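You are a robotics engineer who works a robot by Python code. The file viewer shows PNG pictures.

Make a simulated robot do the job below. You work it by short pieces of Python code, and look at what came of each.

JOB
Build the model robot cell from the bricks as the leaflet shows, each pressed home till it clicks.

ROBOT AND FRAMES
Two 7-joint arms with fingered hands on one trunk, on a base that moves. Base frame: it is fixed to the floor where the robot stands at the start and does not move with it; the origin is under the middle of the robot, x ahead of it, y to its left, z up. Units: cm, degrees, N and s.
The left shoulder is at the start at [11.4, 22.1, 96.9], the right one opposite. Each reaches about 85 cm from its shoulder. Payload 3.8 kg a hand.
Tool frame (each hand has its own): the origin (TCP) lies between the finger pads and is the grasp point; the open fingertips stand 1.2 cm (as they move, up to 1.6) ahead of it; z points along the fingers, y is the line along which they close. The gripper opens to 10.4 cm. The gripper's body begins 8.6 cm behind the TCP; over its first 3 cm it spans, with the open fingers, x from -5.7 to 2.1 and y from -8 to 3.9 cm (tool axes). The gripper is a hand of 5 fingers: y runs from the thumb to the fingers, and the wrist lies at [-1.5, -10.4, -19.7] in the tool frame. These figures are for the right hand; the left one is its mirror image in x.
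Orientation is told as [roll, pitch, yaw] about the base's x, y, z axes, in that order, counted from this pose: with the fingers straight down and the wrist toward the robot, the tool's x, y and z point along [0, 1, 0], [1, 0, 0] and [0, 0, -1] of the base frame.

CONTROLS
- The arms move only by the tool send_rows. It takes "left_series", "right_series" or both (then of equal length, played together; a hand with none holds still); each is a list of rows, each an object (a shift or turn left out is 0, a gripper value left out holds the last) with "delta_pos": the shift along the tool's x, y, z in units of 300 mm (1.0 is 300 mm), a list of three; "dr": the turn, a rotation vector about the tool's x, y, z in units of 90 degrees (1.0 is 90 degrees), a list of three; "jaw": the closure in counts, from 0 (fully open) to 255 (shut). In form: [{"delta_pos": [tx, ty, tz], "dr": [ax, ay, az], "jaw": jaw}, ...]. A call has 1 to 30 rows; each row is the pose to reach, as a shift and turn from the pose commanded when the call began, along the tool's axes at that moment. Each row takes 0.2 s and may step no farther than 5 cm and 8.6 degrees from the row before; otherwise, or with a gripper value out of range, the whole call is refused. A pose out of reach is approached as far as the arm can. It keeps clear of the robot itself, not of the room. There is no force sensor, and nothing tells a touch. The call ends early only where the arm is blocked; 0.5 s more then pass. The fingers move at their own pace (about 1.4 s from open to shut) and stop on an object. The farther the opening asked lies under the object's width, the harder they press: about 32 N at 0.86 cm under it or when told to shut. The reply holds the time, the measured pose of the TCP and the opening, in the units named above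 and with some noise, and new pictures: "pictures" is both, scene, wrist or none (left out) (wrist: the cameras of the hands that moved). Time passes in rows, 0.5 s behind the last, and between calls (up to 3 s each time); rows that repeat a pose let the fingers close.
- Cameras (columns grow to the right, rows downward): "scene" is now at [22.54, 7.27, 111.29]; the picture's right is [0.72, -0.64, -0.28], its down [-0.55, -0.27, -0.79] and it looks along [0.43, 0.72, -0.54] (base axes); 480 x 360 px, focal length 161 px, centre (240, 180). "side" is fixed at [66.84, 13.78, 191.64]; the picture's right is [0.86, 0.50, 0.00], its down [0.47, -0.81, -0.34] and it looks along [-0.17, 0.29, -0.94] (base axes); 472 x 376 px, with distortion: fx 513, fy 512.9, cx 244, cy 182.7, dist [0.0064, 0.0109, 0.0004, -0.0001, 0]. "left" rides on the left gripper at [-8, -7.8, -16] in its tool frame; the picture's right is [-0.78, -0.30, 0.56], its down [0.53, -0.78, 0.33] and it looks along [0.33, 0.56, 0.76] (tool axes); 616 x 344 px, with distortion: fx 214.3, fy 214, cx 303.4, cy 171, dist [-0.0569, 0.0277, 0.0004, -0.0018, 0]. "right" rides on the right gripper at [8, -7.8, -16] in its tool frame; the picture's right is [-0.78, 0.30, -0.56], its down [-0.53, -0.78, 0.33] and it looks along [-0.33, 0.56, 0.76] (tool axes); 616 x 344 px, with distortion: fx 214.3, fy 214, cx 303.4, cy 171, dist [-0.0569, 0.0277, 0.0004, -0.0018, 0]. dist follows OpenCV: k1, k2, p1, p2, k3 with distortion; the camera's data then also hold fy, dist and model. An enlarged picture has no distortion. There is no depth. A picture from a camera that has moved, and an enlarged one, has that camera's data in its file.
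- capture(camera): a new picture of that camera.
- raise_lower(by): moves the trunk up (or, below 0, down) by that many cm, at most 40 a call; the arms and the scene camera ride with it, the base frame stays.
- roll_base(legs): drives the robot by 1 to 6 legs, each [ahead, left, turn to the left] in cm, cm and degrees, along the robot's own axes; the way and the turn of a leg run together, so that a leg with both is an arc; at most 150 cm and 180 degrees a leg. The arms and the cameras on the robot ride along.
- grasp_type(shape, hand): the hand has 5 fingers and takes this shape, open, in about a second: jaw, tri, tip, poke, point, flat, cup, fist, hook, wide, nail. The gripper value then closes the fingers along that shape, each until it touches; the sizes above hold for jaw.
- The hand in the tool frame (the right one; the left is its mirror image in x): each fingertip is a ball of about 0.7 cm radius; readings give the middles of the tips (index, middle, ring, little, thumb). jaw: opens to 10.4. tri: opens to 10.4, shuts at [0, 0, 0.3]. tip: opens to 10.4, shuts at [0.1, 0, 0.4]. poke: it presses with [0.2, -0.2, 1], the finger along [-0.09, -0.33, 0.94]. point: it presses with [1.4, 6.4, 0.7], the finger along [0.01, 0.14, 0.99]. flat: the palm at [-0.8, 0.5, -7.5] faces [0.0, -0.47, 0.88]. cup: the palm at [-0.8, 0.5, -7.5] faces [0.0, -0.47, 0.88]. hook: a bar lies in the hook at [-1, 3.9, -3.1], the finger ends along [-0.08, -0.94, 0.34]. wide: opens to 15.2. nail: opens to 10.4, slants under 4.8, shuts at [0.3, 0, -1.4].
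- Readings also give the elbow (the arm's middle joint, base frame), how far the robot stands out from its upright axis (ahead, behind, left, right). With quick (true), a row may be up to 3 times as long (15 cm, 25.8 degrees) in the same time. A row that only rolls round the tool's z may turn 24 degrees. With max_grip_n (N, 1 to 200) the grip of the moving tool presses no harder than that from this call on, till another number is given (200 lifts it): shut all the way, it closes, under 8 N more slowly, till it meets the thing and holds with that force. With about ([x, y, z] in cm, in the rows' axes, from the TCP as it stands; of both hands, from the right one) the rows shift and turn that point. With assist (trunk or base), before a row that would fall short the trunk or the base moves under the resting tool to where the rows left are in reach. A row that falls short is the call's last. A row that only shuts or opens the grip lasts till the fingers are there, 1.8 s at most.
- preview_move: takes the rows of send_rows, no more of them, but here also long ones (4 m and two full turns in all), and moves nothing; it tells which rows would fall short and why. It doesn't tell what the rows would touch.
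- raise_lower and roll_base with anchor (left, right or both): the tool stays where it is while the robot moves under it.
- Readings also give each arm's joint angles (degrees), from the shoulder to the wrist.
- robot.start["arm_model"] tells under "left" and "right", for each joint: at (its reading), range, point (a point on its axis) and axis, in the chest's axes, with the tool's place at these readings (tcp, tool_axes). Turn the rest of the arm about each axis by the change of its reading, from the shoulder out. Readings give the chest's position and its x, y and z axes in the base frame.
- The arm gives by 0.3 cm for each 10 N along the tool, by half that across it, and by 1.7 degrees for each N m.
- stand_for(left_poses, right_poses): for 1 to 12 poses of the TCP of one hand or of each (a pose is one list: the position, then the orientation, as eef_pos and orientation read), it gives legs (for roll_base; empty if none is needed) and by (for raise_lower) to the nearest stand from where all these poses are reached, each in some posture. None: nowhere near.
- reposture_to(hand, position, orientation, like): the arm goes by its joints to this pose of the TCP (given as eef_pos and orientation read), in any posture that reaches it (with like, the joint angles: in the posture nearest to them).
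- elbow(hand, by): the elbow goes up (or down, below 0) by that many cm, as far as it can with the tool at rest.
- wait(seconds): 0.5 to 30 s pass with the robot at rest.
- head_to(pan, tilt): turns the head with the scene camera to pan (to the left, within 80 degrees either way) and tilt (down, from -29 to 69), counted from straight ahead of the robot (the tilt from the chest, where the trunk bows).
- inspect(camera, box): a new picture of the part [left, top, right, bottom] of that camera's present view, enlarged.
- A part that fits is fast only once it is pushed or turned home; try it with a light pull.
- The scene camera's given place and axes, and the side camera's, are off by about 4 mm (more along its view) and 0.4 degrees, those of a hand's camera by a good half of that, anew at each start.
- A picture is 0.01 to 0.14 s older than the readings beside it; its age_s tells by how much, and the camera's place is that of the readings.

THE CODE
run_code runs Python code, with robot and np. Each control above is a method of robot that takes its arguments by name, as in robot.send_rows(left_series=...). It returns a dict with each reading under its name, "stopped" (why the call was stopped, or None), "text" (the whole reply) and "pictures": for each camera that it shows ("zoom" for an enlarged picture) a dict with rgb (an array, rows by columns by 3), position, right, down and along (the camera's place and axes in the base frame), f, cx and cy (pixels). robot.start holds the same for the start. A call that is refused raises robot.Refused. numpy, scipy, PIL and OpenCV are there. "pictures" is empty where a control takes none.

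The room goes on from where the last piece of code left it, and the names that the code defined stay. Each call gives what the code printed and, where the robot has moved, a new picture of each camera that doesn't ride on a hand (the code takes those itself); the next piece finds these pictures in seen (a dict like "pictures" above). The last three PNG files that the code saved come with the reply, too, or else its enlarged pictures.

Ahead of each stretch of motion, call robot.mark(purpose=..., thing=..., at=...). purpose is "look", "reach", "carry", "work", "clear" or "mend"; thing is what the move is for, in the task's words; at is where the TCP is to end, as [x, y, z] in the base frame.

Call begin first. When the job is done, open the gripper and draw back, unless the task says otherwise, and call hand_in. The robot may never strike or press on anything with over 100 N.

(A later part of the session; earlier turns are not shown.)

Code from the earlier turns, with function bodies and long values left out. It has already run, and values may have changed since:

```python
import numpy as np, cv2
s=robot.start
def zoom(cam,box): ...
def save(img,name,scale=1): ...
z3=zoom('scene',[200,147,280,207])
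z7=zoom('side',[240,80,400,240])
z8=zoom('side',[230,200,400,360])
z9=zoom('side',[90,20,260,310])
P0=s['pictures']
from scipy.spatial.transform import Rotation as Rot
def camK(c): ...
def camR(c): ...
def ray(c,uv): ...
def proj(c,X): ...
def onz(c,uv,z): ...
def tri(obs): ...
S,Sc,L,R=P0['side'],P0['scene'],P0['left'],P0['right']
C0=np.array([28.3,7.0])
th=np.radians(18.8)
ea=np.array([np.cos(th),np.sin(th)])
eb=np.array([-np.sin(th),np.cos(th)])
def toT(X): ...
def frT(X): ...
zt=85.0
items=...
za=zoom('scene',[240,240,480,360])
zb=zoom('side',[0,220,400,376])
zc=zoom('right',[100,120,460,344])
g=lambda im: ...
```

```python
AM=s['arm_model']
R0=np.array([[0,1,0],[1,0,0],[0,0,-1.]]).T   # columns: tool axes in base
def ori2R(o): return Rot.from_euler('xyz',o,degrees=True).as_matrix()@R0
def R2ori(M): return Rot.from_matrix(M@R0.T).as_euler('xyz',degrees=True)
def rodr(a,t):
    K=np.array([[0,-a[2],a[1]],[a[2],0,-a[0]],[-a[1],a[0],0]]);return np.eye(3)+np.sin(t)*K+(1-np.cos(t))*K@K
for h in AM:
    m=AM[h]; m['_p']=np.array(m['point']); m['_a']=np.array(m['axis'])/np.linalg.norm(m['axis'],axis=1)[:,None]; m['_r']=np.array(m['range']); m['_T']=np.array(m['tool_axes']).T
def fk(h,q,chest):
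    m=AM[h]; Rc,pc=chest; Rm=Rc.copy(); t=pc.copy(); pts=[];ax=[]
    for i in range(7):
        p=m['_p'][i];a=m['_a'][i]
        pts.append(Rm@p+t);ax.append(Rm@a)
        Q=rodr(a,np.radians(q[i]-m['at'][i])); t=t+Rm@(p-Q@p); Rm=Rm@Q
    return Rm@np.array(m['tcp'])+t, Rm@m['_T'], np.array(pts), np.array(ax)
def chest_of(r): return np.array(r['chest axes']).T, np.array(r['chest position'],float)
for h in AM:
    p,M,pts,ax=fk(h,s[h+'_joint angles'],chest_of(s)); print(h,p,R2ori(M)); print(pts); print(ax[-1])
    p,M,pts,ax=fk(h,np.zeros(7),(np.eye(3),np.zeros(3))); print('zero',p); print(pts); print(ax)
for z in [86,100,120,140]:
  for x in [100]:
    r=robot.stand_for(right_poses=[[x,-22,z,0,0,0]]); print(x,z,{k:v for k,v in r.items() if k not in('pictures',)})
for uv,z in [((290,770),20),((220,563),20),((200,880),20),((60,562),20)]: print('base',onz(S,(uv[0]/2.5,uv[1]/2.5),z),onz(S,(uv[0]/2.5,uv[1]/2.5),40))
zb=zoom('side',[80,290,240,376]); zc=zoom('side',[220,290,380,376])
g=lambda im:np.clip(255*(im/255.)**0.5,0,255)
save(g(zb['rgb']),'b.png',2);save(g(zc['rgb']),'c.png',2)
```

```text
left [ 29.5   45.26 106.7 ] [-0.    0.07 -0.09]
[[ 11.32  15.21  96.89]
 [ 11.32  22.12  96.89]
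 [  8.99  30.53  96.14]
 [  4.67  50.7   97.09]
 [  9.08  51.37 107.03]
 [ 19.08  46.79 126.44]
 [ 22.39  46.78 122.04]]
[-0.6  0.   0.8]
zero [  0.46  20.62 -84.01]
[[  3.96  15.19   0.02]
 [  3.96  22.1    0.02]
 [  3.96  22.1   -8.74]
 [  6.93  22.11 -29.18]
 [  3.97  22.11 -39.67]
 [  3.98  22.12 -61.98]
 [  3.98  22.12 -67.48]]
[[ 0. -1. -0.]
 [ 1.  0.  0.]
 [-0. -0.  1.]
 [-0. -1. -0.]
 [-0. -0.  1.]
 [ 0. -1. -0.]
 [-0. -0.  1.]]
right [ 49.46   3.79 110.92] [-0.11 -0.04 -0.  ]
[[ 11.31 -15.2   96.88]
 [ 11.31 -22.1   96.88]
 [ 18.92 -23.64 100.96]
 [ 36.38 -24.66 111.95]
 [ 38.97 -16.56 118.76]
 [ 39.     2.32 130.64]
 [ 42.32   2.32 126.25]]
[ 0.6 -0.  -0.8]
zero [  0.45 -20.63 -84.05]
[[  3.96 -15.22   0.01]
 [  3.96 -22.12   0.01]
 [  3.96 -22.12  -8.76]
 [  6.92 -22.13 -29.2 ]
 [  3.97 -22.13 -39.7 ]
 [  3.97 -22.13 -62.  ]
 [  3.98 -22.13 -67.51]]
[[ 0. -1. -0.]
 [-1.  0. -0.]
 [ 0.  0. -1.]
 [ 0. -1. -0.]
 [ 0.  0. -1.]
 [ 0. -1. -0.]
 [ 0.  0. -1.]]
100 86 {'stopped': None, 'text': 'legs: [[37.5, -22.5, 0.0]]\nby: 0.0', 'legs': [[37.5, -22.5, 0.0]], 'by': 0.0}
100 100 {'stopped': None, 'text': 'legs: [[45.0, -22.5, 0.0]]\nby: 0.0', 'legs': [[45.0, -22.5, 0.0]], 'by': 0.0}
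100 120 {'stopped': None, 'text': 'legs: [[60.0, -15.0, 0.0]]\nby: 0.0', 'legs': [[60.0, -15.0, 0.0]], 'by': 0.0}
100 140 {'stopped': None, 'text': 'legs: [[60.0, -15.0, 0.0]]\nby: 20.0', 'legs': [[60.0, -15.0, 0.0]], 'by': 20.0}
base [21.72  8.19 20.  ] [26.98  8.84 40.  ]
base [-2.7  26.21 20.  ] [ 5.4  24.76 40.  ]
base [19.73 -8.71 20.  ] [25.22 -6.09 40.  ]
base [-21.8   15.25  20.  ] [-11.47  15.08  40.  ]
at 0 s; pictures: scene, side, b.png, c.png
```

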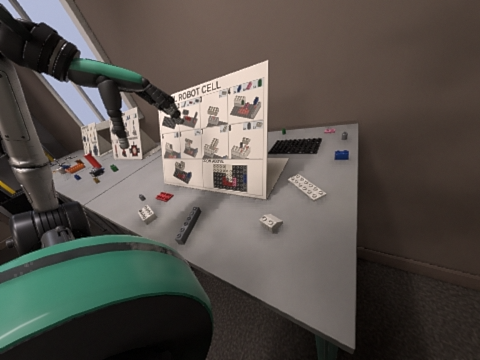

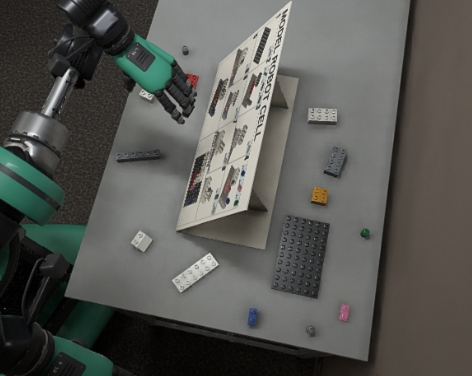

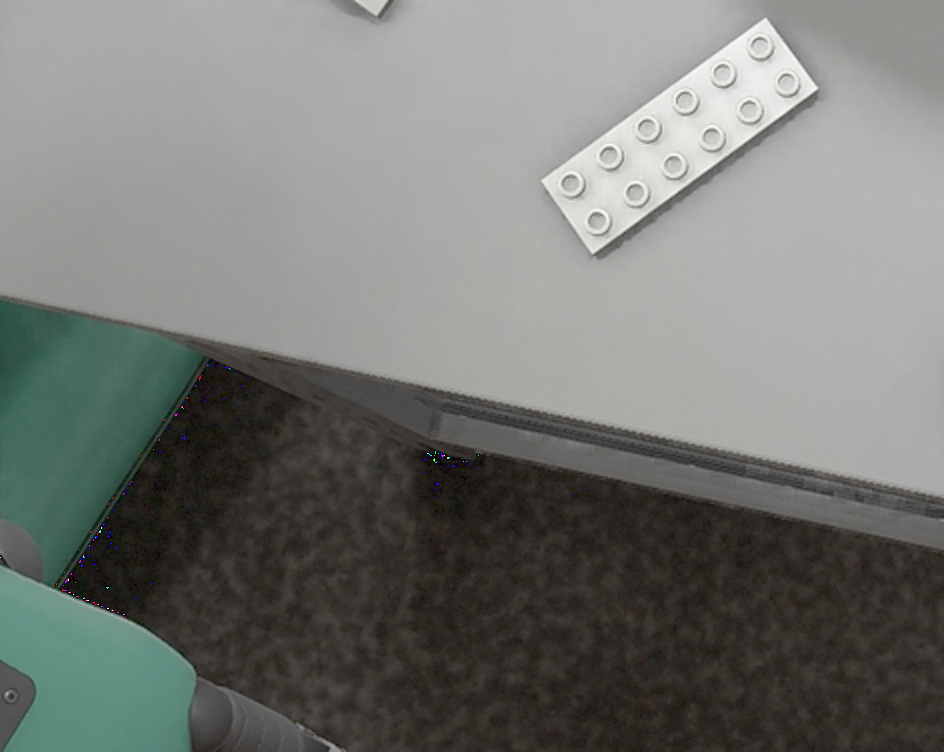

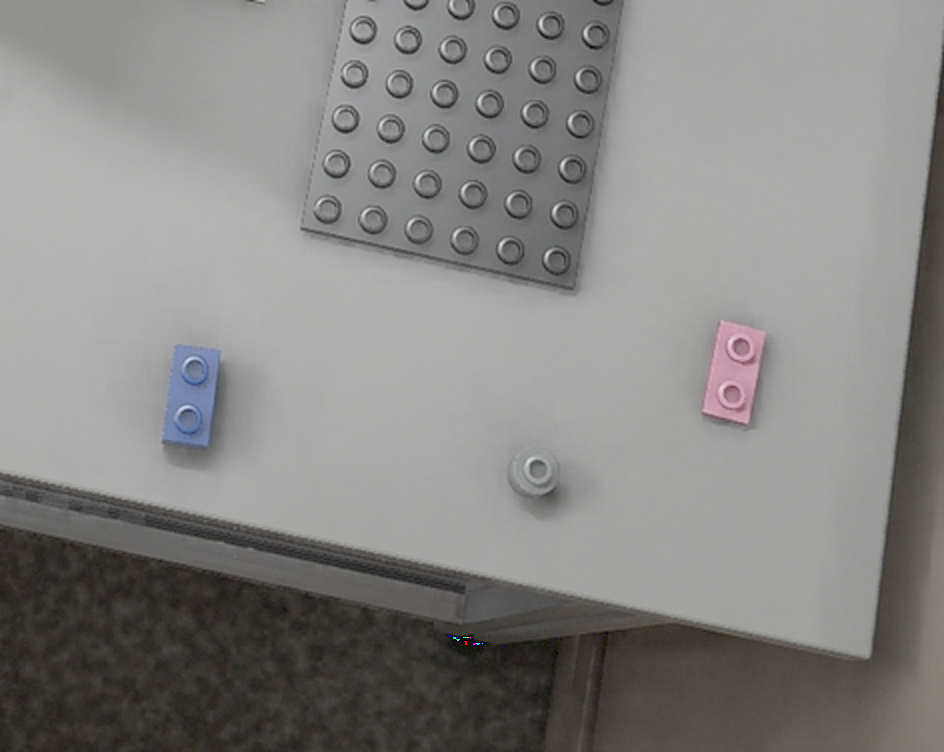

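```python
print('foot',toT(onz(zb,(440/2,455/2),0)),toT(onz(zc,(465/2,640/2),0)), 'leg top',toT(onz(zb,(160/2,333/2),60)))
for z in [15,20,25,30,35]:
    print(z,onz(zb,(208/2,360/2),z),onz(zb,(58/2,588/2),z),onz(R,(268/2,648/2),z),onz(R,(372/2,680/2),z))
r=robot.preview_move(right_series=[{'delta_pos':[0,0,0.3],'dr':[0,0,0]}]); print(r)
rs=[robot.capture(camera='right') for i in range(5)]
print(rs[0].keys()); print(rs[0]['text'])
for r in rs: print(r['pictures']['right']['position'],r['pictures']['right']['along'])
za=zoom('left',[270,270,410,344]); zb2=zoom('scene',[125,180,205,250])
save(za['rgb'],'a.png',2);save(zb2['rgb'],'b.png',2)
```

```text
foot [4.47 0.75 0.  ] [57.09  0.53  0.  ] leg top [ 2.24  1.12 60.  ]
15 [20.72  7.21 15.  ] [20.65 -7.11 15.  ] [22.37  4.19 15.  ] [ 21.8  -15.93  15.  ]
20 [22.02  7.4  20.  ] [21.96 -6.51 20.  ] [23.24  4.54 20.  ] [ 22.69 -14.68  20.  ]
25 [23.33  7.59 25.  ] [23.26 -5.92 25.  ] [24.11  4.89 25.  ] [ 23.59 -13.44  25.  ]
30 [24.64  7.77 30.  ] [24.57 -5.33 30.  ] [24.98  5.24 30.  ] [ 24.48 -12.19  30.  ]
35 [25.94  7.96 35.  ] [25.88 -4.74 35.  ] [25.85  5.58 35.  ] [ 25.38 -10.94  35.  ]
{'stopped': None, 'text': 'every row is in reach\nright fingertips at the last pose, as now bent (base frame): [[55.3, 4.4, 101.7], [55.4, 2.7, 101.6], [55.4, 1.0, 102.0], [55.2, -0.5, 103.9], [43.6, 3.8, 101.8]]', 'every row is in reach': '', 'right fingertips at the last pose, as now bent (base frame)': [[55.3, 4.4, 101.7], [55.4, 2.7, 101.6], [55.4, 1.0, 102.0], [55.2, -0.5, 103.9], [43.6, 3.8, 101.8]], 'pictures': {}}
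dict_keys(['stopped', 'text', 'taken', 'pictures'])
taken
[ 41.81  11.97 126.87] [ 0.56 -0.34 -0.76]
[ 41.81  11.97 126.87] [ 0.56 -0.34 -0.76]
[ 41.81  11.97 126.87] [ 0.56 -0.34 -0.76]
[ 41.81  11.97 126.87] [ 0.56 -0.34 -0.76]
[ 41.81  11.97 126.87] [ 0.56 -0.34 -0.76]
at 0 s; pictures: scene, side, a.png, b.png
```

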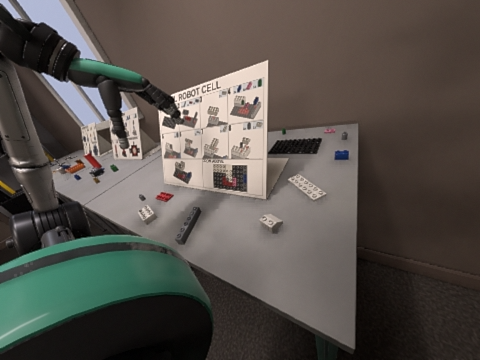

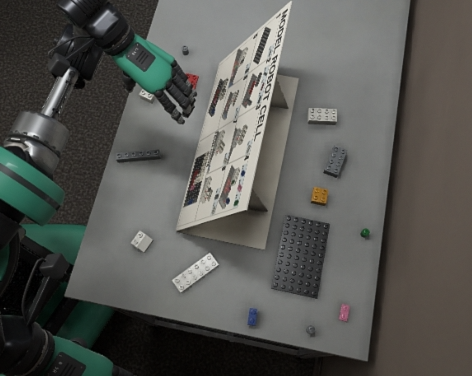

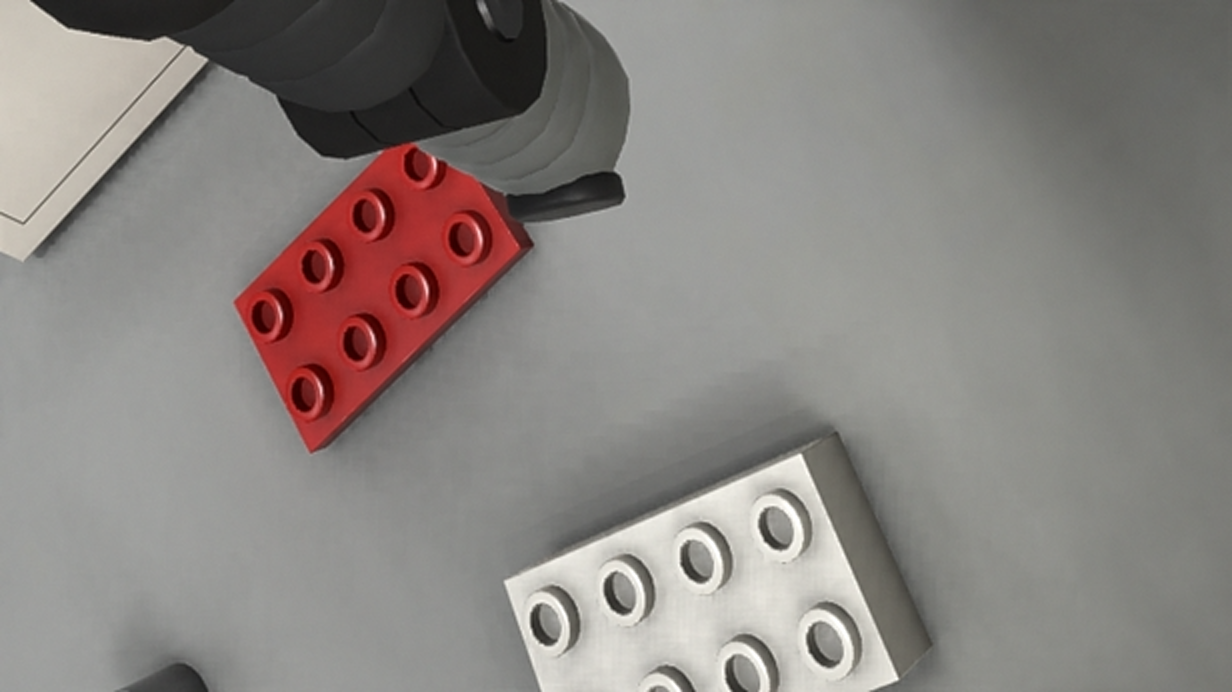

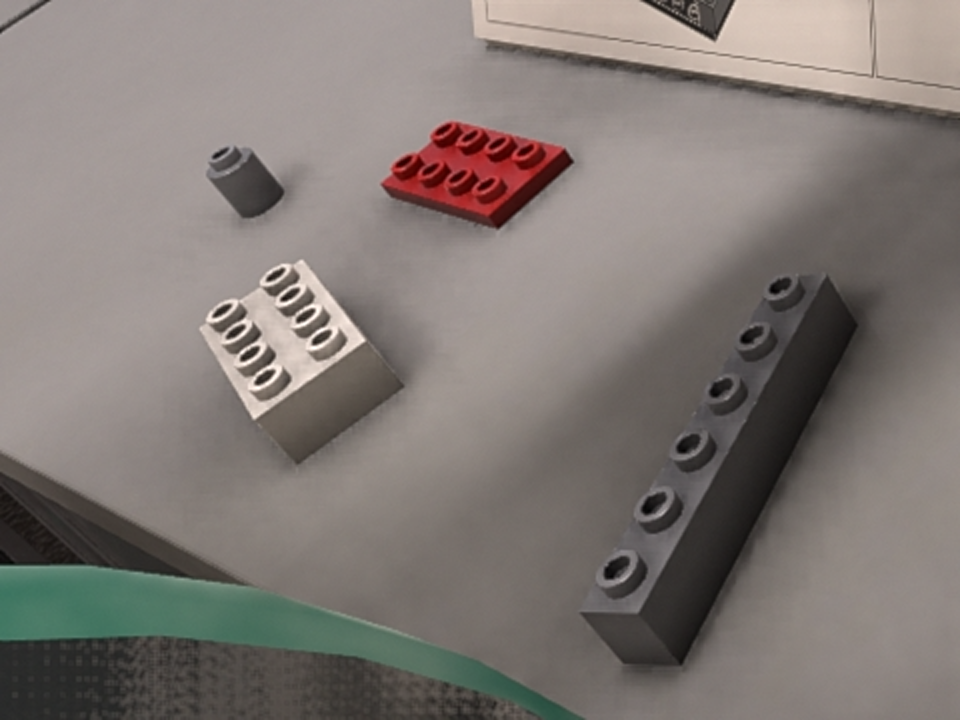

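```python
def pose2(c,p1,p2,h,sc=2):
    A=toT(onz(c,(p1[0]/sc,p1[1]/sc),zt+h));B=toT(onz(c,(p2[0]/sc,p2[1]/sc),zt+h))
    return A,B,np.degrees(np.arctan2(B[1]-A[1],B[0]-A[0])),np.linalg.norm(B-A)
print('red',pose2(za,(467,238),(309,392),.98),pose2(zb2,(487,186),(404,163),.98))
print('whiteF',pose2(za,(781,524),(550,621),2.26),pose2(zb2,(324,339),(275,275),2.26))
print('1x6',pose2(zb2,(619,571),(783,289),2.26))
print('whiteB',pose2(z7,(436,173),(537,176),2.26))
print('grey',pose2(z7,(514,411),(548,323),2.26))
print('blue',pose2(z8,(174,566),(179,526),2.26))
print('pink',pose2(z8,(608,547),(616,510),.98))
print('w26',pose2(zb,(571,183),(760,45),.98))
print('slope',pose2(z9,(349,577),(363,557),2.26))
print('bp',pose2(z8,(285,399),(348,84),.98),pose2(z8,(468,440),(523,122),.98))

# arm IK by swivel, in table frame
Rc0,pc0=chest_of(s); pc0=pc0-np.array([0.07,0.2,0])*0
def Rz(d): return Rot.from_euler('z',d,degrees=True).as_matrix()
def chestT(a,b,hd,Rc=Rc0,pc=pc0): return Rz(hd)@Rc, Rz(hd)@pc+np.array([a,b,0])
def toolT(psi,tx=0,ty=0): return Rz(psi)@R0@Rot.from_euler('xy',[tx,ty],degrees=True).as_matrix()
def ik(h,p,M,chest,q0,elb=None,w=0.0,it=60):
    q=np.array(q0,float); lo,hi=AM[h]['_r'].T
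    for k in range(it):
        P,Mm,pts,ax=fk(h,q,chest)
        e=np.r_[p-P,20*Rot.from_matrix(M@Mm.T).as_rotvec()]
        J=np.vstack([np.cross(ax,P-pts).T,20*ax.T])
        if elb is not None and k<it-12:
            Je=np.zeros((3,7));Je[:,:3]=np.cross(ax[:3],pts[3]-pts[:3]).T
            J=np.vstack([J,w*Je]);e2=np.r_[e,w*(elb-pts[3])]
        else: e2=e
        if elb is None and np.linalg.norm(e)<0.02: break
        free=np.ones(7,bool)
        for _ in range(3):
            dq=np.zeros(7);Jf=J[:,free]
            dq[free]=np.linalg.solve(Jf.T@Jf+2*np.eye(free.sum()),Jf.T@e2)
            bad=((q<=lo+1e-6)&(dq<0))|((q>=hi-1e-6)&(dq>0))
            if not bad.any():break
            free&=~bad
        dq=np.degrees(dq); m=np.abs(dq).max()
        if m>15:dq*=15/m
        q=np.clip(q+dq,lo,hi)
    P,Mm,pts,ax=fk(h,q,chest)
    return q,np.linalg.norm(np.r_[p-P,20*Rot.from_matrix(M@Mm.T).as_rotvec()]),pts
```

```text
red (array([12.67, 49.63, 85.98]), array([12.8 , 54.41, 85.98]), np.float64(88.48307350435894), np.float64(4.777945217237611)) (array([12.41, 48.65, 85.98]), array([12.54, 53.38, 85.98]), np.float64(88.40227962149389), np.float64(4.734431512606777))
whiteF (array([ 5.79, 46.92, 87.26]), array([ 7.08, 51.55, 87.26]), np.float64(74.4233274331231), np.float64(4.808077092012132)) (array([ 5.61, 45.96, 87.26]), array([ 6.9 , 50.62, 87.26]), np.float64(74.51204561090027), np.float64(4.8380293762086195))
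1x6 (array([ 3.07, 30.58, 87.26]), array([10.57, 32.83, 87.26]), np.float64(16.678727030815313), np.float64(7.820926894827664))
whiteB (array([43.27, 49.17, 87.26]), array([48.05, 49.98, 87.26]), np.float64(9.575430758747613), np.float64(4.854509149470361))
grey (array([48.72, 37.73, 87.26]), array([49.65, 42.45, 87.26]), np.float64(78.9013126467115), np.float64(4.811629452257509))
blue (array([38.47,  2.65, 87.26]), array([38.36,  4.29, 87.26]), np.float64(93.83693090584127), np.float64(1.6463303274377579))
pink (array([56.38,  7.19, 85.98]), array([56.51,  8.78, 85.98]), np.float64(85.40245117387595), np.float64(1.5975458476521653))
w26 (array([21.93,  7.44, 85.98]), array([27.29, 13.45, 85.98]), np.float64(48.337228172199445), np.float64(8.049742555624032))
slope (array([11.68, 13.19, 87.26]), array([12.35, 14.99, 87.26]), np.float64(69.8815225148956), np.float64(1.9226897340164075))
bp (array([41.82, 10.6 , 85.98]), array([42.09, 25.1 , 85.98]), np.float64(88.94160370754629), np.float64(14.502267153109424)) (array([49.87, 10.44, 85.98]), array([50.12, 24.91, 85.98]), np.float64(88.98509007245987), np.float64(14.476051416984154))
at 0 s; pictures: none, as the robot has not moved
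```

```python
def clr_pts(X,r):
    # X in table frame; clearance to wall, table, leaflet
    wall=64.3-X[:,0]-r
    d=np.stack([np.maximum(np.maximum(-X[:,0],X[:,0]-62),0),np.maximum(-X[:,1],0),np.maximum(np.maximum(X[:,2]-85,78-X[:,2]),0)],1)
    tab=np.linalg.norm(d,axis=1)-r
    A=np.array([19.2,85]);B=np.array([34.5,111.2]);P=X[:,[0,2]]
    t=np.clip((P-A)@(B-A)/((B-A)@(B-A)),0,1);d2=np.linalg.norm(P-A-t[:,None]*(B-A),axis=1)
    db=np.maximum(np.maximum(17.5-X[:,1],X[:,1]-60.2),0)
    leaf=np.hypot(d2,db)-r
    A=np.array([38.,85]);B=np.array([28.,100.]);t=np.clip((P-A)@(B-A)/((B-A)@(B-A)),0,1);d2=np.linalg.norm(P-A-t[:,None]*(B-A),axis=1)
    db=np.maximum(np.maximum(24-X[:,1],X[:,1]-54),0)
    leaf=np.minimum(leaf,np.hypot(d2,db)-r)
    return wall,tab,leaf
def arm_spheres(h,p,M,pts):
    sg=1 if h=='right' else -1
    t=np.linspace(0,1,7)[:,None]
    X=[pts[1]+t*(pts[3]-pts[1]),pts[3]+t*(pts[5]-pts[3])]; r=[np.linspace(8,6,7),np.linspace(6,4.5,7)]
    H=np.array([[-1.5,-7.1,-15.3,4.5],[-1.5,-4,-11.5,4.2],[-1.5,0,-8,4.2],[8,-7.8,-16,2.8],[-4.5,3,-4,1.5],[0.6,4,-4,1.5],[0,-4,-5,1.8]]);H[:,0]*=sg
    X.append(p+H[:,:3]@M.T);r.append(H[:,3])
    return np.vstack(X),np.concatenate(r)
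def clearance(h,p,M,pts):
    X,r=arm_spheres(h,p,M,pts);w,t,l=clr_pts(X,r)
    return np.array([w.min(),t[:14].min(),l.min()])
def swivel_family(h,p,M,chest,angs=range(0,181,30)):
    # 0 = elbow down, 90 = out, 180 = up
    sg=1 if h=='right' else -1
    Sh=chest[0]@AM[h]['_p'][1]+chest[1]; W=p+M@np.array([-1.47*sg,-10.46,-19.72]); d=np.linalg.norm(W-Sh);u=(W-Sh)/d
    if d>61.8: return d,[]
    l1,l2=29.35,32.93;x=(d*d+l1*l1-l2*l2)/(2*d);rr=np.sqrt(max(l1*l1-x*x,0))
    dn=np.array([0,0,-1.]);dn=dn-u*(dn@u);dn/=np.linalg.norm(dn);out=np.cross(dn,u)*sg
    res=[]
    for a in angs:
        E=Sh+x*u+rr*(np.cos(np.radians(a))*dn+np.sin(np.radians(a))*out)
        best=None
        for q0 in ([60,30,-60*1 if h=='right' else 60,70,70,-70,60],[110,30,-90 if h=='right' else 90,70,90,-70,0],[60,30,0,70,0,-70,0],[60,30,0,70,-90,70,0]):
            q,e,pts=ik(h,p,M,chest,q0,E,1.0,40)
            if e<0.1 and np.linalg.norm(pts[3]-E)<4: best=(a,q,pts,clearance(h,p,M,pts));break
        if best:res.append(best)
    return d,res
PICK={'1x6':('left',7,32.4,107),'red':('left',13.4,52.5,88.5),'whiteF':('left',4.8,49.5,74.5),'greyRF':('left',10.7,61,80),'slope':('left',12.7,14,65),'w26':('left',25.2,10,48),
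'blue':('left',38.4,3.6,4),'grey':('right',50,40,79),'whiteB':('right',45.5,50.4,99.6),'green':('right',58.2,25.1,60),'pink':('right',56.3,8,85),'pink0':('right',56.3,8,-5),'greyRB':('right',50.2,3.3,80),
'L_near':('left',46,10.5,89),'L_far':('left',49.3,22.5,89),'R_near':('right',46,10.5,89),'R_far':('right',49.3,22.5,89)}
import time
def test(a,b,hd,names=None):
    ch=chestT(a,b,hd)
    for k,(h,x,y,psi) in PICK.items():
        if names and k not in names: continue
        d,res=swivel_family(h,np.array([x,y,86.8]),toolT(psi),ch)
        print(k,round(d,1),[(a_,int(c.min()),'wtl'[c.argmin()]) for a_,q,pts,c in res])
t0=time.time();test(20,-28,90);print(time.time()-t0)
```

```text
1x6 41.3 [(60, 6, 't'), (90, 8, 'l'), (120, 8, 'l')]
red 61.1 [(0, 4, 't'), (30, 4, 'l'), (60, 4, 'l'), (90, 4, 'l'), (120, 4, 'l'), (150, 4, 'l'), (180, 4, 'l')]
whiteF 57.4 [(0, -1, 't'), (30, 2, 't'), (60, 6, 't'), (90, 9, 't'), (120, 10, 't'), (150, 11, 't')]
greyRF 69.0 []
slope 25.5 [(60, 5, 'l'), (90, 5, 'l'), (120, 5, 'l')]
w26 29.3 [(60, 1, 'l'), (90, 1, 'l'), (120, 1, 'l')]
blue 37.9 [(30, -6, 't'), (60, -1, 't'), (90, 7, 't'), (120, 8, 'l'), (150, 8, 'l')]
grey 47.7 [(0, -6, 't'), (30, -6, 't'), (60, -4, 'w'), (90, -6, 'w'), (120, -3, 'w')]
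whiteB 58.2 [(0, 0, 't'), (30, 0, 't'), (60, 3, 'w'), (90, 2, 'w'), (120, 3, 'w'), (150, 5, 'l')]
green 35.6 [(60, -10, 'w'), (90, -12, 'w')]
pink 22.6 []
pink0 26.2 []
greyRB 15.5 []
L_near 50.3 [(120, 7, 'w')]
L_far 58.3 []
R_near 20.0 []
R_far 31.4 [(30, -4, 't'), (60, -10, 'w'), (90, -12, 'w')]
15.872613430023193
at 0 s; pictures: none, as the robot has not moved
```

```python
Z={}
for h in AM:
    p,M,pts,ax=fk(h,np.zeros(7),(np.eye(3),np.zeros(3))); Z[h]=dict(p=p,M=M,pts=pts,ax=np.round(ax),S=pts[1],E=pts[3],W=pts[5],wt=M.T@(pts[5]-p))
def wrap(a): return (a+180)%360-180
def aik(h,p,M,chest,sw):
    z=Z[h];sg=1 if h=='right' else -1;Rc,pc=chest
    Sh=Rc@z['S']+pc;W=p+M@z['wt'];d=np.linalg.norm(W-Sh);u=(W-Sh)/d
    v1=z['E']-z['S'];v2=z['W']-z['E'];l1,l2=np.linalg.norm(v1),np.linalg.norm(v2)
    c=(d*d-l1*l1-l2*l2)/(2*l1*l2)
    if abs(c)>1:return []
    q4=np.degrees(np.arccos(c)+np.arccos(v1@v2/l1/l2))
    Q4=rodr(z['ax'][3],np.radians(q4));w0=v1+Q4@v2;u0=w0/np.linalg.norm(w0);e0=v1-u0*(v1@u0);e0/=np.linalg.norm(e0)
    dn=np.array([0,0,-1.]);dn=dn-u*(dn@u);dn/=np.linalg.norm(dn);out=np.cross(dn,u)*sg
    e=np.cos(np.radians(sw))*dn+np.sin(np.radians(sw))*out
    Rs=Rc.T@np.array([u,e,np.cross(u,e)]).T@np.array([u0,e0,np.cross(u0,e0)])
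    a=Rot.from_matrix(Rs).as_euler('YXZ',degrees=True);sols=[]
    Rw=(Rs@Q4).T@Rc.T@M@z['M'].T;b=Rot.from_matrix(Rw).as_euler('ZYZ',degrees=True)
    lo,hi=AM[h]['_r'].T
    for aa in (a,[a[0]+180,180-a[1],a[2]+180]):
        for bb in (b,[b[0]+180,-b[1],b[2]+180]):
            q=wrap(np.array([-aa[0],aa[1]*z['ax'][1][0],aa[2]*z['ax'][2][2],q4,bb[0]*z['ax'][4][2],-bb[1],bb[2]*z['ax'][6][2]]))
            mg=np.minimum(q-lo,hi-q)
            if mg.min()>=0:sols.append((q,mg.min(),np.array([Sh,Sh,Sh,Sh+Rc@Rs@v1,W,W,W])))
    return sols
def swivel_of(h,q,chest):
    p,M,pts,ax=fk(h,q,chest);sg=1 if h=='right' else -1
    u=pts[5]-pts[1];u/=np.linalg.norm(u);dn=np.array([0,0,-1.]);dn=dn-u*(dn@u);dn/=np.linalg.norm(dn);out=np.cross(dn,u)*sg
    e=pts[3]-pts[1];return np.degrees(np.arctan2(e@out,e@dn))
for h in AM:
    q=np.array(s[h+'_joint angles']);q[5]=-114;p,M,pts,ax=fk(h,q,chest_of(s));sw=swivel_of(h,q,chest_of(s));print(h,sw,[x[0] for x in aik(h,p,M,chest_of(s),sw)])
def fam(h,p,M,ch,angs=range(0,200,15)):
    out=[]
    for sw in angs:
        so=[x for x in aik(h,p,M,ch,sw) if x[0][5]<0 and x[0][1]<90]
        if so:
            q,mg,pts=max(so,key=lambda x:x[1]);out.append((sw,q,mg,clearance(h,p,M,pts),pts))
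    return out
def test(a,b,hd,Rc=Rc0,pc=pc0,names=None):
    ch=chestT(a,b,hd,Rc,pc);print('stand',a,b,hd)
    for k,(h,x,y,psi) in PICK.items():
        if names and k not in names: continue
        p=np.array([x,y,86.8]);M=toolT(psi);d=np.linalg.norm(p+M@Z[h]['wt']-ch[0]@Z[h]['S']-ch[1])
        print(' ',k,round(d,1),' '.join('%d:%d%s/%d'%(sw,c.min(),'wtl'[c.argmin()],mg) for sw,q,mg,c,pts in fam(h,p,M,ch) if c.min()>0))
test(10,-28,90);test(10,-32,75);test(0,-29,70)
```

```text
left 38.33004956453898 [array([ -50.55,   73.81,  138.65,  112.98,  108.1 , -114.01,   13.07]), array([ -50.55,   73.81,  138.65,  112.98,  -71.9 ,  114.01, -166.93]), array([ 129.45,  106.19,  -41.35,  112.98,  108.1 , -114.01,   13.07]), array([ 129.45,  106.19,  -41.35,  112.98,  -71.9 ,  114.01, -166.93])]
right 88.68804563500501 [array([ 139.91,   10.11,  -61.89,   84.2 ,   77.61, -114.01,   69.09]), array([ 139.91,   10.11,  -61.89,   84.2 , -102.39,  114.01, -110.91])]
stand 10 -28 90
  1x6 44.9 60:8l/0 75:8l/8 90:8l/17 105:8l/27 120:8l/24 135:8l/13 150:8l/4
  red 64.1 
  whiteF 58.7 0:2t/10 15:4t/17 30:7t/23 45:9t/28 60:10t/33 75:12t/35 90:12l/36 105:12l/36 120:12l/29 135:12l/14 150:12l/1
  greyRF 71.1 
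  slope 30.5 60:5l/2 75:5l/11 90:5l/11 105:5l/11 120:5l/11 135:5l/2
  w26 36.7 60:1l/9 75:1l/19 90:1l/24 105:1l/24 120:1l/24 135:1l/10
  blue 46.2 60:0t/5 75:5t/9 90:8l/12 105:8l/13 120:8l/13 135:8l/12 150:8l/3
  grey 50.2 60:1t/31 75:1w/39 90:1w/39 105:1w/18
  whiteB 60.2 0:2t/30 15:2t/32 30:3t/35 45:4t/38 60:5l/38 75:5l/38 90:5l/38 105:5l/35 120:5l/18 135:5l/2
  green 40.1 
  pink 30.1 30:1w/1 45:1w/10 60:1w/10 75:1w/10
  pink0 29.3 
  greyRB 22.3 
  L_near 59.7 
  L_far 67.0 
  R_near 24.6 
  R_far 35.5 45:0w/14
stand 10 -32 75
  1x6 42.1 75:8l/7 90:8l/17 105:8l/27 120:8l/14 135:8l/3
  red 61.6 0:4l/18 15:4l/22 30:4l/25 45:4l/25 60:4l/25 75:4l/25 90:4l/25 105:4l/25 120:4l/25 135:4l/12
  whiteF 56.7 15:2t/25 30:5t/28 45:7t/32 60:9t/37 75:10t/43 90:11t/47 105:11t/37 120:12t/19 135:12l/3
  greyRF 68.9 
  slope 27.4 60:5l/1 75:5l/4 90:5l/4 105:5l/4 120:5l/1
  w26 33.0 60:1l/6 75:1l/16 90:1l/16 105:1l/16 120:1l/16 135:1l/4
  blue 42.4 75:4t/30 90:8t/33 105:8l/34 120:8l/25 135:8l/13 150:8l/2
  grey 59.1 0:0t/23 15:0t/29 30:1t/33 45:3t/36 60:5t/40 75:6l/45 90:6l/46 105:6l/40 120:6l/24 135:6l/9
  whiteB 69.4 
  green 47.6 
  pink 34.5 30:1w/3
  pink0 37.4 
  greyRB 26.8 
  L_near 55.8 
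  L_far 63.1 
  R_near 31.3 
  R_far 43.2 30:0t/10 45:0w/18
stand 0 -29 70
  1x6 42.6 75:8l/0 90:8l/9 105:8l/20 120:8l/19 135:8l/7
  red 60.9 0:4t/14 15:4l/19 30:4l/23 45:4l/27 60:4l/30 75:4l/32 90:4l/33 105:4l/32 120:4l/28 135:4l/13
  whiteF 54.4 0:2t/19 15:5t/19 30:8t/22 45:10t/26 60:12l/32 75:12l/38 90:12l/46 105:12l/36 120:12l/20 135:12l/5
  greyRF 67.1 
  slope 30.3 75:5l/4 90:5l/10 105:5l/10 120:5l/10
  w26 38.0 60:1l/4 75:1l/13 90:1l/24 105:1l/28 120:1l/23 135:1l/10
  blue 48.3 60:0t/13 75:5t/17 90:8l/20 105:8l/20 120:8l/19 135:8l/16 150:8l/7
  grey 61.5 0:5t/27 15:5t/27 30:6t/27 45:6l/27 60:6l/27 75:6l/27 90:6l/27 105:6l/27 120:6l/24 135:6l/9
  whiteB 71.2 
  green 51.7 
  pink 41.0 30:1w/8 45:1w/19 60:1w/30 75:1w/35
  pink0 40.6 90:2w/3 105:2w/5
  greyRB 32.8 30:7w/2 45:7w/13 60:6w/16 75:6w/16
  L_near 62.9 
  L_far 69.1 
  R_near 35.8 30:7t/4 45:7w/15 60:5w/22 75:4w/22
  R_far 47.0 30:1t/14 45:4t/23 60:6w/32 75:5w/42 90:5w/40 105:6w/18
at 0 s; pictures: none, as the robot has not moved
```

```python
def rel_row(P0_,M0,P,M,jaw=None):
    d={'delta_pos':list(map(float,M0.T@(np.array(P)-P0_)/30)),'dr':list(map(float,Rot.from_matrix(M0.T@M).as_rotvec(degrees=True)/90))}
    if jaw is not None:d['jaw']=float(jaw)
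    return d
def probe(Wp,pitch):
    M=ori2R([0,pitch,0]);p=np.array(Wp,float)-M@Z['right']['wt']
    r=robot.stand_for(right_poses=[list(map(float,p))+[0,pitch,0]])
    return r.get('legs'),r.get('by')
t0=time.time()
for wz in [60,80,100,115,130,145,160,175]:
    out=[]
    for wx in [40,50,55,60,65,70,75,80]:
        l,b=probe([wx,-22,wz],-50)
        out.append('%d:%s%s'%(wx,'' if not l else 'L%s'%l[0][:2],b))
        if l: break
    print(wz,out,round(time.time()-t0))
```

```text
60 ['40:0.0', '50:L[0.0, 0.0]0.0'] 1
80 ['40:0.0', '50:0.0', '55:0.0', '60:L[0.0, 0.0]0.0'] 2
100 ['40:0.0', '50:0.0', '55:0.0', '60:0.0', '65:L[0.0, 0.0]0.0'] 4
115 ['40:0.0', '50:0.0', '55:0.0', '60:L[0.0, 0.0]0.0'] 6
130 ['40:0.0', '50:10.0', '55:L[0.0, 0.0]10.0'] 7
145 ['40:10.0', '50:L[0.0, 0.0]20.0'] 8
160 ['40:30.0', '50:L[0.0, 0.0]30.0'] 9
175 ['40:L[7.5, -15.0]30.0'] 10
at 0 s; pictures: scene, side
```

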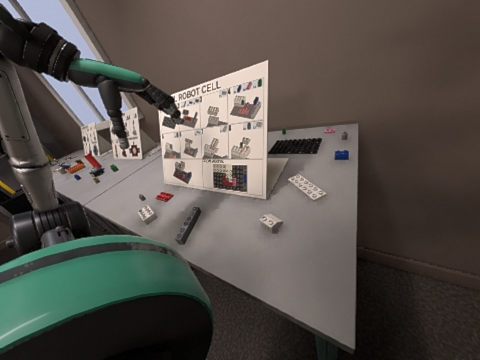

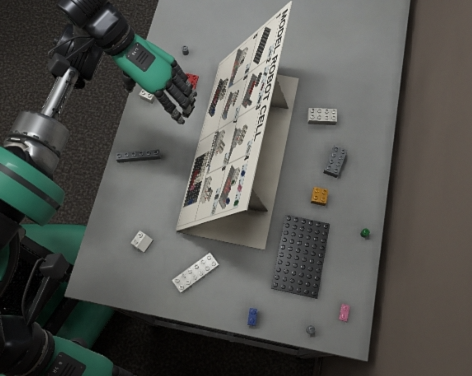

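```python
def bound(wz,by,lo,hi):
    for i in range(5):
        m=(lo+hi)/2;l,b=probe([m,-22,wz],-50)
        if not l and b<=by+0.1: lo=m
        else: hi=m
    return (lo+hi)/2
x0=bound(97,0,56,66);print('x0',x0,'reach',x0-11.4);RR=x0-11.4
for by,wz in [(0,125),(10,135),(20,145),(30,155)]:
    x=bound(wz,by,40,58);print(by,wz,x,'sh x',x-np.sqrt(RR**2-(wz-96.9-by)**2))
```

```text
x0 62.40625 reach 51.00625
0 125 53.21875 sh x 10.650833219136729
10 135 49.84375 sh x 7.275833219136729
20 145 47.03125 sh x 4.463333219136729
30 155 45.90625 sh x 3.3383332191367288
at 0 s; pictures: scene, side
```

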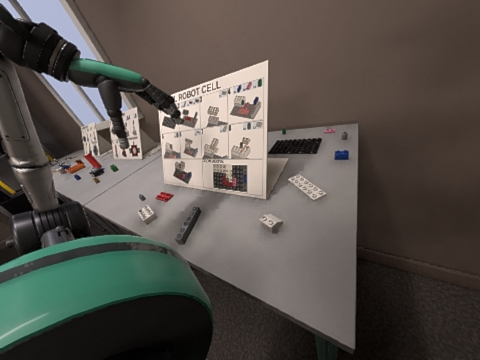

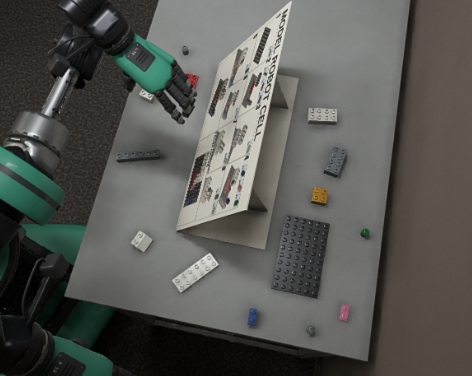

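```python
def trunk(by):
    pit=np.interp(by,[0,10,22,40],[21.65,11.5,0,0]);sx=np.interp(by,[0,10,20,24],[11.3,7.8,4.8,4]);Rc=Rot.from_euler('y',pit,degrees=True).as_matrix()
    return Rc,np.array([sx,0,96.9+by])-Rc@np.array([3.96,0,0])
poly=np.array([[25.8,-22],[25.8,22],[20,30],[13,32],[-31.6,8],[-31.6,-8],[13,-32],[20,-30]])
pp=np.vstack([poly[i]+np.linspace(0,1,12)[:,None]*(poly[(i+1)%8]-poly[i]) for i in range(8)])
def base_clear(a,b,hd):
    X=pp@Rz(hd)[:2,:2].T+np.array([a,b])
    dx=1.5-X[:,0];dy=0.5-X[:,1]
    d=np.where((dx<0)&(dy<0),np.maximum(dx,dy),np.hypot(np.maximum(dx,0),np.maximum(dy,0)))
    return min(d.min(),63-X[:,0].max(),X[:,1].min()+94)
def score(h,x,y,psi,ch,z=86.8,tx=0):
    p=np.array([x,y,z]);M=toolT(psi,tx);d=np.linalg.norm(p+M@Z[h]['wt']-ch[0]@Z[h]['S']-ch[1])
    if d>61: return -1,None
    best=(-1,None)
    for sw in (30,50,70,90,110):
        so=[x for x in aik(h,p,M,ch,sw) if x[0][5]<0 and x[0][1]<90]
        if so:
            q,mg,pts=max(so,key=lambda x:x[1]);X,r=arm_spheres(h,p,M,pts);w,t,l=clr_pts(X[:13],r[:13])
            sc=min(w.min(),t.min(),l.min(),mg/2.5,(62-d)*1.5)
            if sc>best[0]:best=(sc,sw)
    return best
T={'1x6':(7,32.4,107),'red':(13.4,52.5,88.5),'whiteF':(4.8,49.5,74.5),'greyRF':(10.7,61,80),'slope':(12.7,14,65),'w26':(25.2,10,48),'blue':(38.4,3.6,4),'grey':(50,40,79),'whiteB':(45.5,50.4,99.6),'green':(58.2,25.1,60),'pink':(56.3,8,85),'pink0':(56.3,8,-5),'greyRB':(50.2,3.3,60),'near':(46,10.5,89),'far':(49.3,22.5,89)}
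t0=time.time();RES=[]
for by in (0,10,18):
  for hd in (35,50,65,80,90):
    for a in (-30,-20,-10,0,10,20,27):
        bs=[b for b in np.arange(20,-50,-1.) if base_clear(a,b,hd)>=2]
        if not bs: continue
        b=bs[0];ch=chestT(a,b,hd,*trunk(by))
        sc={h:{k:score(h,*v,ch)[0] for k,v in T.items()} for h in ('left','right')}
        RES.append((by,hd,a,b,sc))
        print(by,hd,a,b,'| L:',' '.join(k for k,v in sc['left'].items() if v>=2.5),'| R:',' '.join(k for k,v in sc['right'].items() if v>=2.5))
print(time.time()-t0)
```

```text
d whiteF greyRF slope | R: 1x6 whiteF w26 blue pink0 greyRB near
0 35 -20 -18.0 | L: 1x6 red whiteF greyRF slope w26 blue | R: 1x6 slope w26 blue pink0 greyRB near
0 35 -10 -31.0 | L: red whiteF w26 blue greyRB near | R: slope w26 blue greyRB near
0 35 0 -37.0 | L: red whiteF blue pink greyRB near far | R: w26 blue pink greyRB near
0 35 10 -38.0 | L: 1x6 red whiteF blue pink greyRB near | R: blue pink greyRB near
0 35 20 -38.0 | L: 1x6 red whiteF pink greyRB near | R: 
0 35 27 -38.0 | L: 1x6 red whiteF | R: 
0 50 -30 -10.0 | L: red whiteF slope | R: 1x6 whiteF w26 blue pink0 greyRB near
0 50 -20 -18.0 | L: 1x6 red whiteF greyRF slope w26 | R: 1x6 slope w26 blue pink pink0 greyRB near far
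0 50 -10 -26.0 | L: 1x6 red whiteF slope w26 blue | R: 1x6 slope w26 blue pink pink0 greyRB near far
0 50 0 -35.0 | L: 1x6 red whiteF w26 blue greyRB near | R: slope w26 blue pink pink0 greyRB near far
0 50 10 -36.0 | L: 1x6 red whiteF blue green pink greyRB near | R: w26 pink pink0 near far
0 50 20 -37.0 | L: 1x6 red whiteF pink greyRB near | R: far
0 65 -30 -16.0 | L: 1x6 whiteF | R: 1x6 whiteF w26 blue pink0 greyRB near
0 65 -20 -20.0 | L: 1x6 whiteF slope | R: 1x6 whiteF pink pink0 greyRB near far
0 65 -10 -25.0 | L: 1x6 whiteF slope w26 | R: 1x6 slope green pink pink0 greyRB near far
0 65 0 -30.0 | L: 1x6 red whiteF slope w26 blue | R: 1x6 slope w26 blue green pink pink0 greyRB near far
0 65 10 -35.0 | L: 1x6 whiteF w26 blue pink0 greyRB near | R: slope w26 green far
0 65 20 -35.0 | L: 1x6 red whiteF blue green pink greyRB near | R: w26
0 80 -30 -19.0 | L:  | R: 1x6 red whiteF w26 blue pink0 greyRB near
0 80 -20 -24.0 | L: slope | R: 1x6 whiteF pink pink0 greyRB near far
0 80 -10 -26.0 | L: 1x6 whiteF slope w26 | R: 1x6 whiteF green pink greyRB near far
0 80 0 -28.0 | L: 1x6 whiteF slope w26 blue | R: 1x6 slope grey green pink greyRB near far
0 80 10 -30.0 | L: 1x6 whiteF w26 blue | R: slope w26 grey
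0 80 20 -31.0 | L: 1x6 red whiteF blue pink0 greyRB near | R: slope
0 80 27 -31.0 | L: 1x6 red whiteF blue pink greyRB near | R: 
0 90 -30 -21.0 | L:  | R: 1x6 red whiteF w26 blue pink0 greyRB near
0 90 -20 -28.0 | L:  | R: 1x6 whiteF pink pink0 greyRB near far
0 90 -10 -28.0 | L: 1x6 slope | R: 1x6 red whiteF grey green pink greyRB near far
0 90 0 -28.0 | L: 1x6 slope w26 | R: whiteF grey green pink near far
0 90 10 -28.0 | L: 1x6 whiteF slope w26 blue | R: slope grey whiteB
0 90 20 -28.0 | L: 1x6 whiteF w26 blue | R: slope whiteB
0 90 27 -28.0 | L: 1x6 red whiteF blue pink0 greyRB near | R: slope
10 35 -30 -2.0 | L: 1x6 red whiteF greyRF slope | R: 1x6 whiteF slope w26 blue greyRB near
10 35 -20 -18.0 | L: 1x6 red whiteF greyRF slope w26 blue | R: 1x6 slope w26 blue greyRB near
10 35 -10 -31.0 | L: 1x6 red whiteF w26 blue greyRB | R: slope w26 blue greyRB near
10 35 0 -37.0 | L: 1x6 red whiteF w26 blue pink0 greyRB near far | R: w26 blue greyRB near
10 35 10 -38.0 | L: 1x6 red whiteF blue green pink pink0 greyRB near | R: blue pink greyRB near
10 35 20 -38.0 | L: 1x6 red whiteF pink greyRB near | R: pink greyRB near
10 35 27 -38.0 | L: 1x6 red whiteF pink near | R: 
10 50 -30 -10.0 | L: 1x6 whiteF slope | R: 1x6 whiteF slope w26 blue pink0 greyRB near
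10 50 -20 -18.0 | L: 1x6 red whiteF slope w26 | R: 1x6 slope w26 blue pink pink0 greyRB near
10 50 -10 -26.0 | L: 1x6 red whiteF slope w26 blue | R: 1x6 slope w26 blue pink pink0 greyRB near far
10 50 0 -35.0 | L: 1x6 whiteF w26 blue greyRB near | R: slope w26 blue pink pink0 greyRB near
10 50 10 -36.0 | L: 1x6 red whiteF blue pink pink0 greyRB near far | R: w26 blue pink pink0 greyRB near far
10 50 20 -37.0 | L: 1x6 red whiteF blue green pink pink0 greyRB near far | R: blue near far
10 65 -30 -16.0 | L:  | R: 1x6 whiteF w26 blue pink0 greyRB near
10 65 -20 -20.0 | L: 1x6 whiteF slope | R: 1x6 w26 blue pink pink0 greyRB near far
10 65 -10 -25.0 | L: 1x6 whiteF slope w26 | R: 1x6 slope w26 blue green pink pink0 greyRB near far
10 65 0 -30.0 | L: 1x6 whiteF slope w26 blue | R: 1x6 slope w26 blue green pink pink0 greyRB near far
10 65 10 -35.0 | L: 1x6 whiteF w26 blue pink0 greyRB near | R: slope w26 blue green pink greyRB near far
10 65 20 -35.0 | L: 1x6 whiteF blue green pink pink0 greyRB near far | R: w26
10 80 -30 -19.0 | L:  | R: 1x6 whiteF w26 blue pink0 greyRB near
10 80 -20 -24.0 | L: slope | R: 1x6 whiteF blue pink pink0 greyRB near far
10 80 -10 -26.0 | L: 1x6 slope w26 | R: 1x6 green pink pink0 greyRB near far
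10 80 0 -28.0 | L: 1x6 whiteF slope w26 blue | R: 1x6 slope grey green pink pink0 greyRB near far
10 80 10 -30.0 | L: 1x6 whiteF slope w26 blue | R: 1x6 slope w26 grey green pink near far
10 80 20 -31.0 | L: 1x6 whiteF w26 blue pink0 greyRB near | R: slope w26 grey
10 80 27 -31.0 | L: 1x6 whiteF blue green pink pink0 greyRB near far | R: w26
10 90 -30 -21.0 | L:  | R: 1x6 red whiteF w26 blue pink0 greyRB near
10 90 -20 -28.0 | L:  | R: 1x6 whiteF blue pink pink0 greyRB near far
10 90 -10 -28.0 | L: slope | R: 1x6 whiteF green pink pink0 greyRB near far
10 90 0 -28.0 | L: 1x6 slope w26 | R: 1x6 grey green pink near far
10 90 10 -28.0 | L: 1x6 slope w26 blue | R: slope grey green pink far
10 90 20 -28.0 | L: 1x6 whiteF w26 blue | R: slope w26
10 90 27 -28.0 | L: 1x6 whiteF blue pink0 greyRB near far | R: slope w26
18 35 -30 -2.0 | L: 1x6 red whiteF greyRF slope | R: 1x6 whiteF slope w26 blue
18 35 -20 -18.0 | L: 1x6 red whiteF greyRF slope w26 blue | R: 1x6 slope w26 blue greyRB
18 35 -10 -31.0 | L: 1x6 whiteF slope w26 blue | R: slope w26 blue greyRB
18 35 0 -37.0 | L: 1x6 whiteF w26 blue greyRB near | R: w26 blue greyRB
18 35 10 -38.0 | L: 1x6 red whiteF blue pink pink0 greyRB near far | R: pink greyRB near
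18 35 20 -38.0 | L: 1x6 red whiteF green pink pink0 greyRB near far | R: pink greyRB near
18 35 27 -38.0 | L: 1x6 red whiteF green pink pink0 greyRB near far | R: greyRB
18 50 -30 -10.0 | L: 1x6 whiteF slope | R: 1x6 slope w26 blue greyRB
18 50 -20 -18.0 | L: 1x6 whiteF slope w26 | R: 1x6 slope w26 blue pink0 greyRB near
18 50 -10 -26.0 | L: 1x6 whiteF slope w26 blue | R: 1x6 slope w26 blue pink pink0 greyRB near
18 50 0 -35.0 | L: 1x6 whiteF slope w26 blue greyRB | R: slope w26 blue pink pink0 greyRB near
18 50 10 -36.0 | L: 1x6 whiteF w26 blue pink pink0 greyRB near far | R: w26 blue pink pink0 greyRB near
18 50 20 -37.0 | L: 1x6 whiteF blue green pink pink0 greyRB near far | R: blue greyRB near
18 65 -30 -16.0 | L:  | R: 1x6 slope w26 blue greyRB near
18 65 -20 -20.0 | L: 1x6 whiteF slope | R: 1x6 slope w26 blue pink pink0 greyRB near
18 65 -10 -25.0 | L: 1x6 whiteF slope w26 | R: 1x6 slope w26 blue pink pink0 greyRB near far
18 65 0 -30.0 | L: 1x6 whiteF slope w26 blue | R: 1x6 slope w26 blue green pink pink0 greyRB near far
18 65 10 -35.0 | L: 1x6 slope w26 blue greyRB near | R: slope w26 blue green pink pink0 greyRB near far
18 65 20 -35.0 | L: 1x6 w26 blue pink pink0 greyRB near far | R: w26 blue green near far
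18 80 -30 -19.0 | L:  | R: 1x6 whiteF slope w26 blue pink0 greyRB near
18 80 -20 -24.0 | L: slope | R: 1x6 slope w26 blue pink pink0 greyRB near far
18 80 -10 -26.0 | L: 1x6 slope w26 | R: 1x6 slope blue green pink pink0 greyRB near far
18 80 0 -28.0 | L: 1x6 slope w26 | R: 1x6 slope w26 green pink pink0 greyRB near far
18 80 10 -30.0 | L: 1x6 slope w26 blue | R: 1x6 slope w26 blue green pink near far
18 80 20 -31.0 | L: 1x6 slope w26 blue pink0 greyRB near | R: slope w26 grey
18 80 27 -31.0 | L: 1x6 slope w26 blue pink pink0 greyRB near far | R: w26 grey
18 90 -30 -21.0 | L:  | R: 1x6 whiteF w26 blue pink0 greyRB near
18 90 -20 -28.0 | L:  | R: 1x6 slope w26 blue pink pink0 greyRB near far
18 90 -10 -28.0 | L: slope | R: 1x6 blue green pink pink0 greyRB near far
18 90 0 -28.0 | L: 1x6 slope w26 | R: 1x6 slope grey green pink pink0 greyRB near far
18 90 10 -28.0 | L: 1x6 slope w26 blue | R: 1x6 slope w26 grey green pink near far
18 90 20 -28.0 | L: 1x6 slope w26 blue | R: 1x6 slope w26 grey
18 90 27 -28.0 | L: 1x6 slope w26 blue pink0 greyRB near far | R: slope w26
13.153052568435669
at 0 s; pictures: none, as the robot has not moved
```

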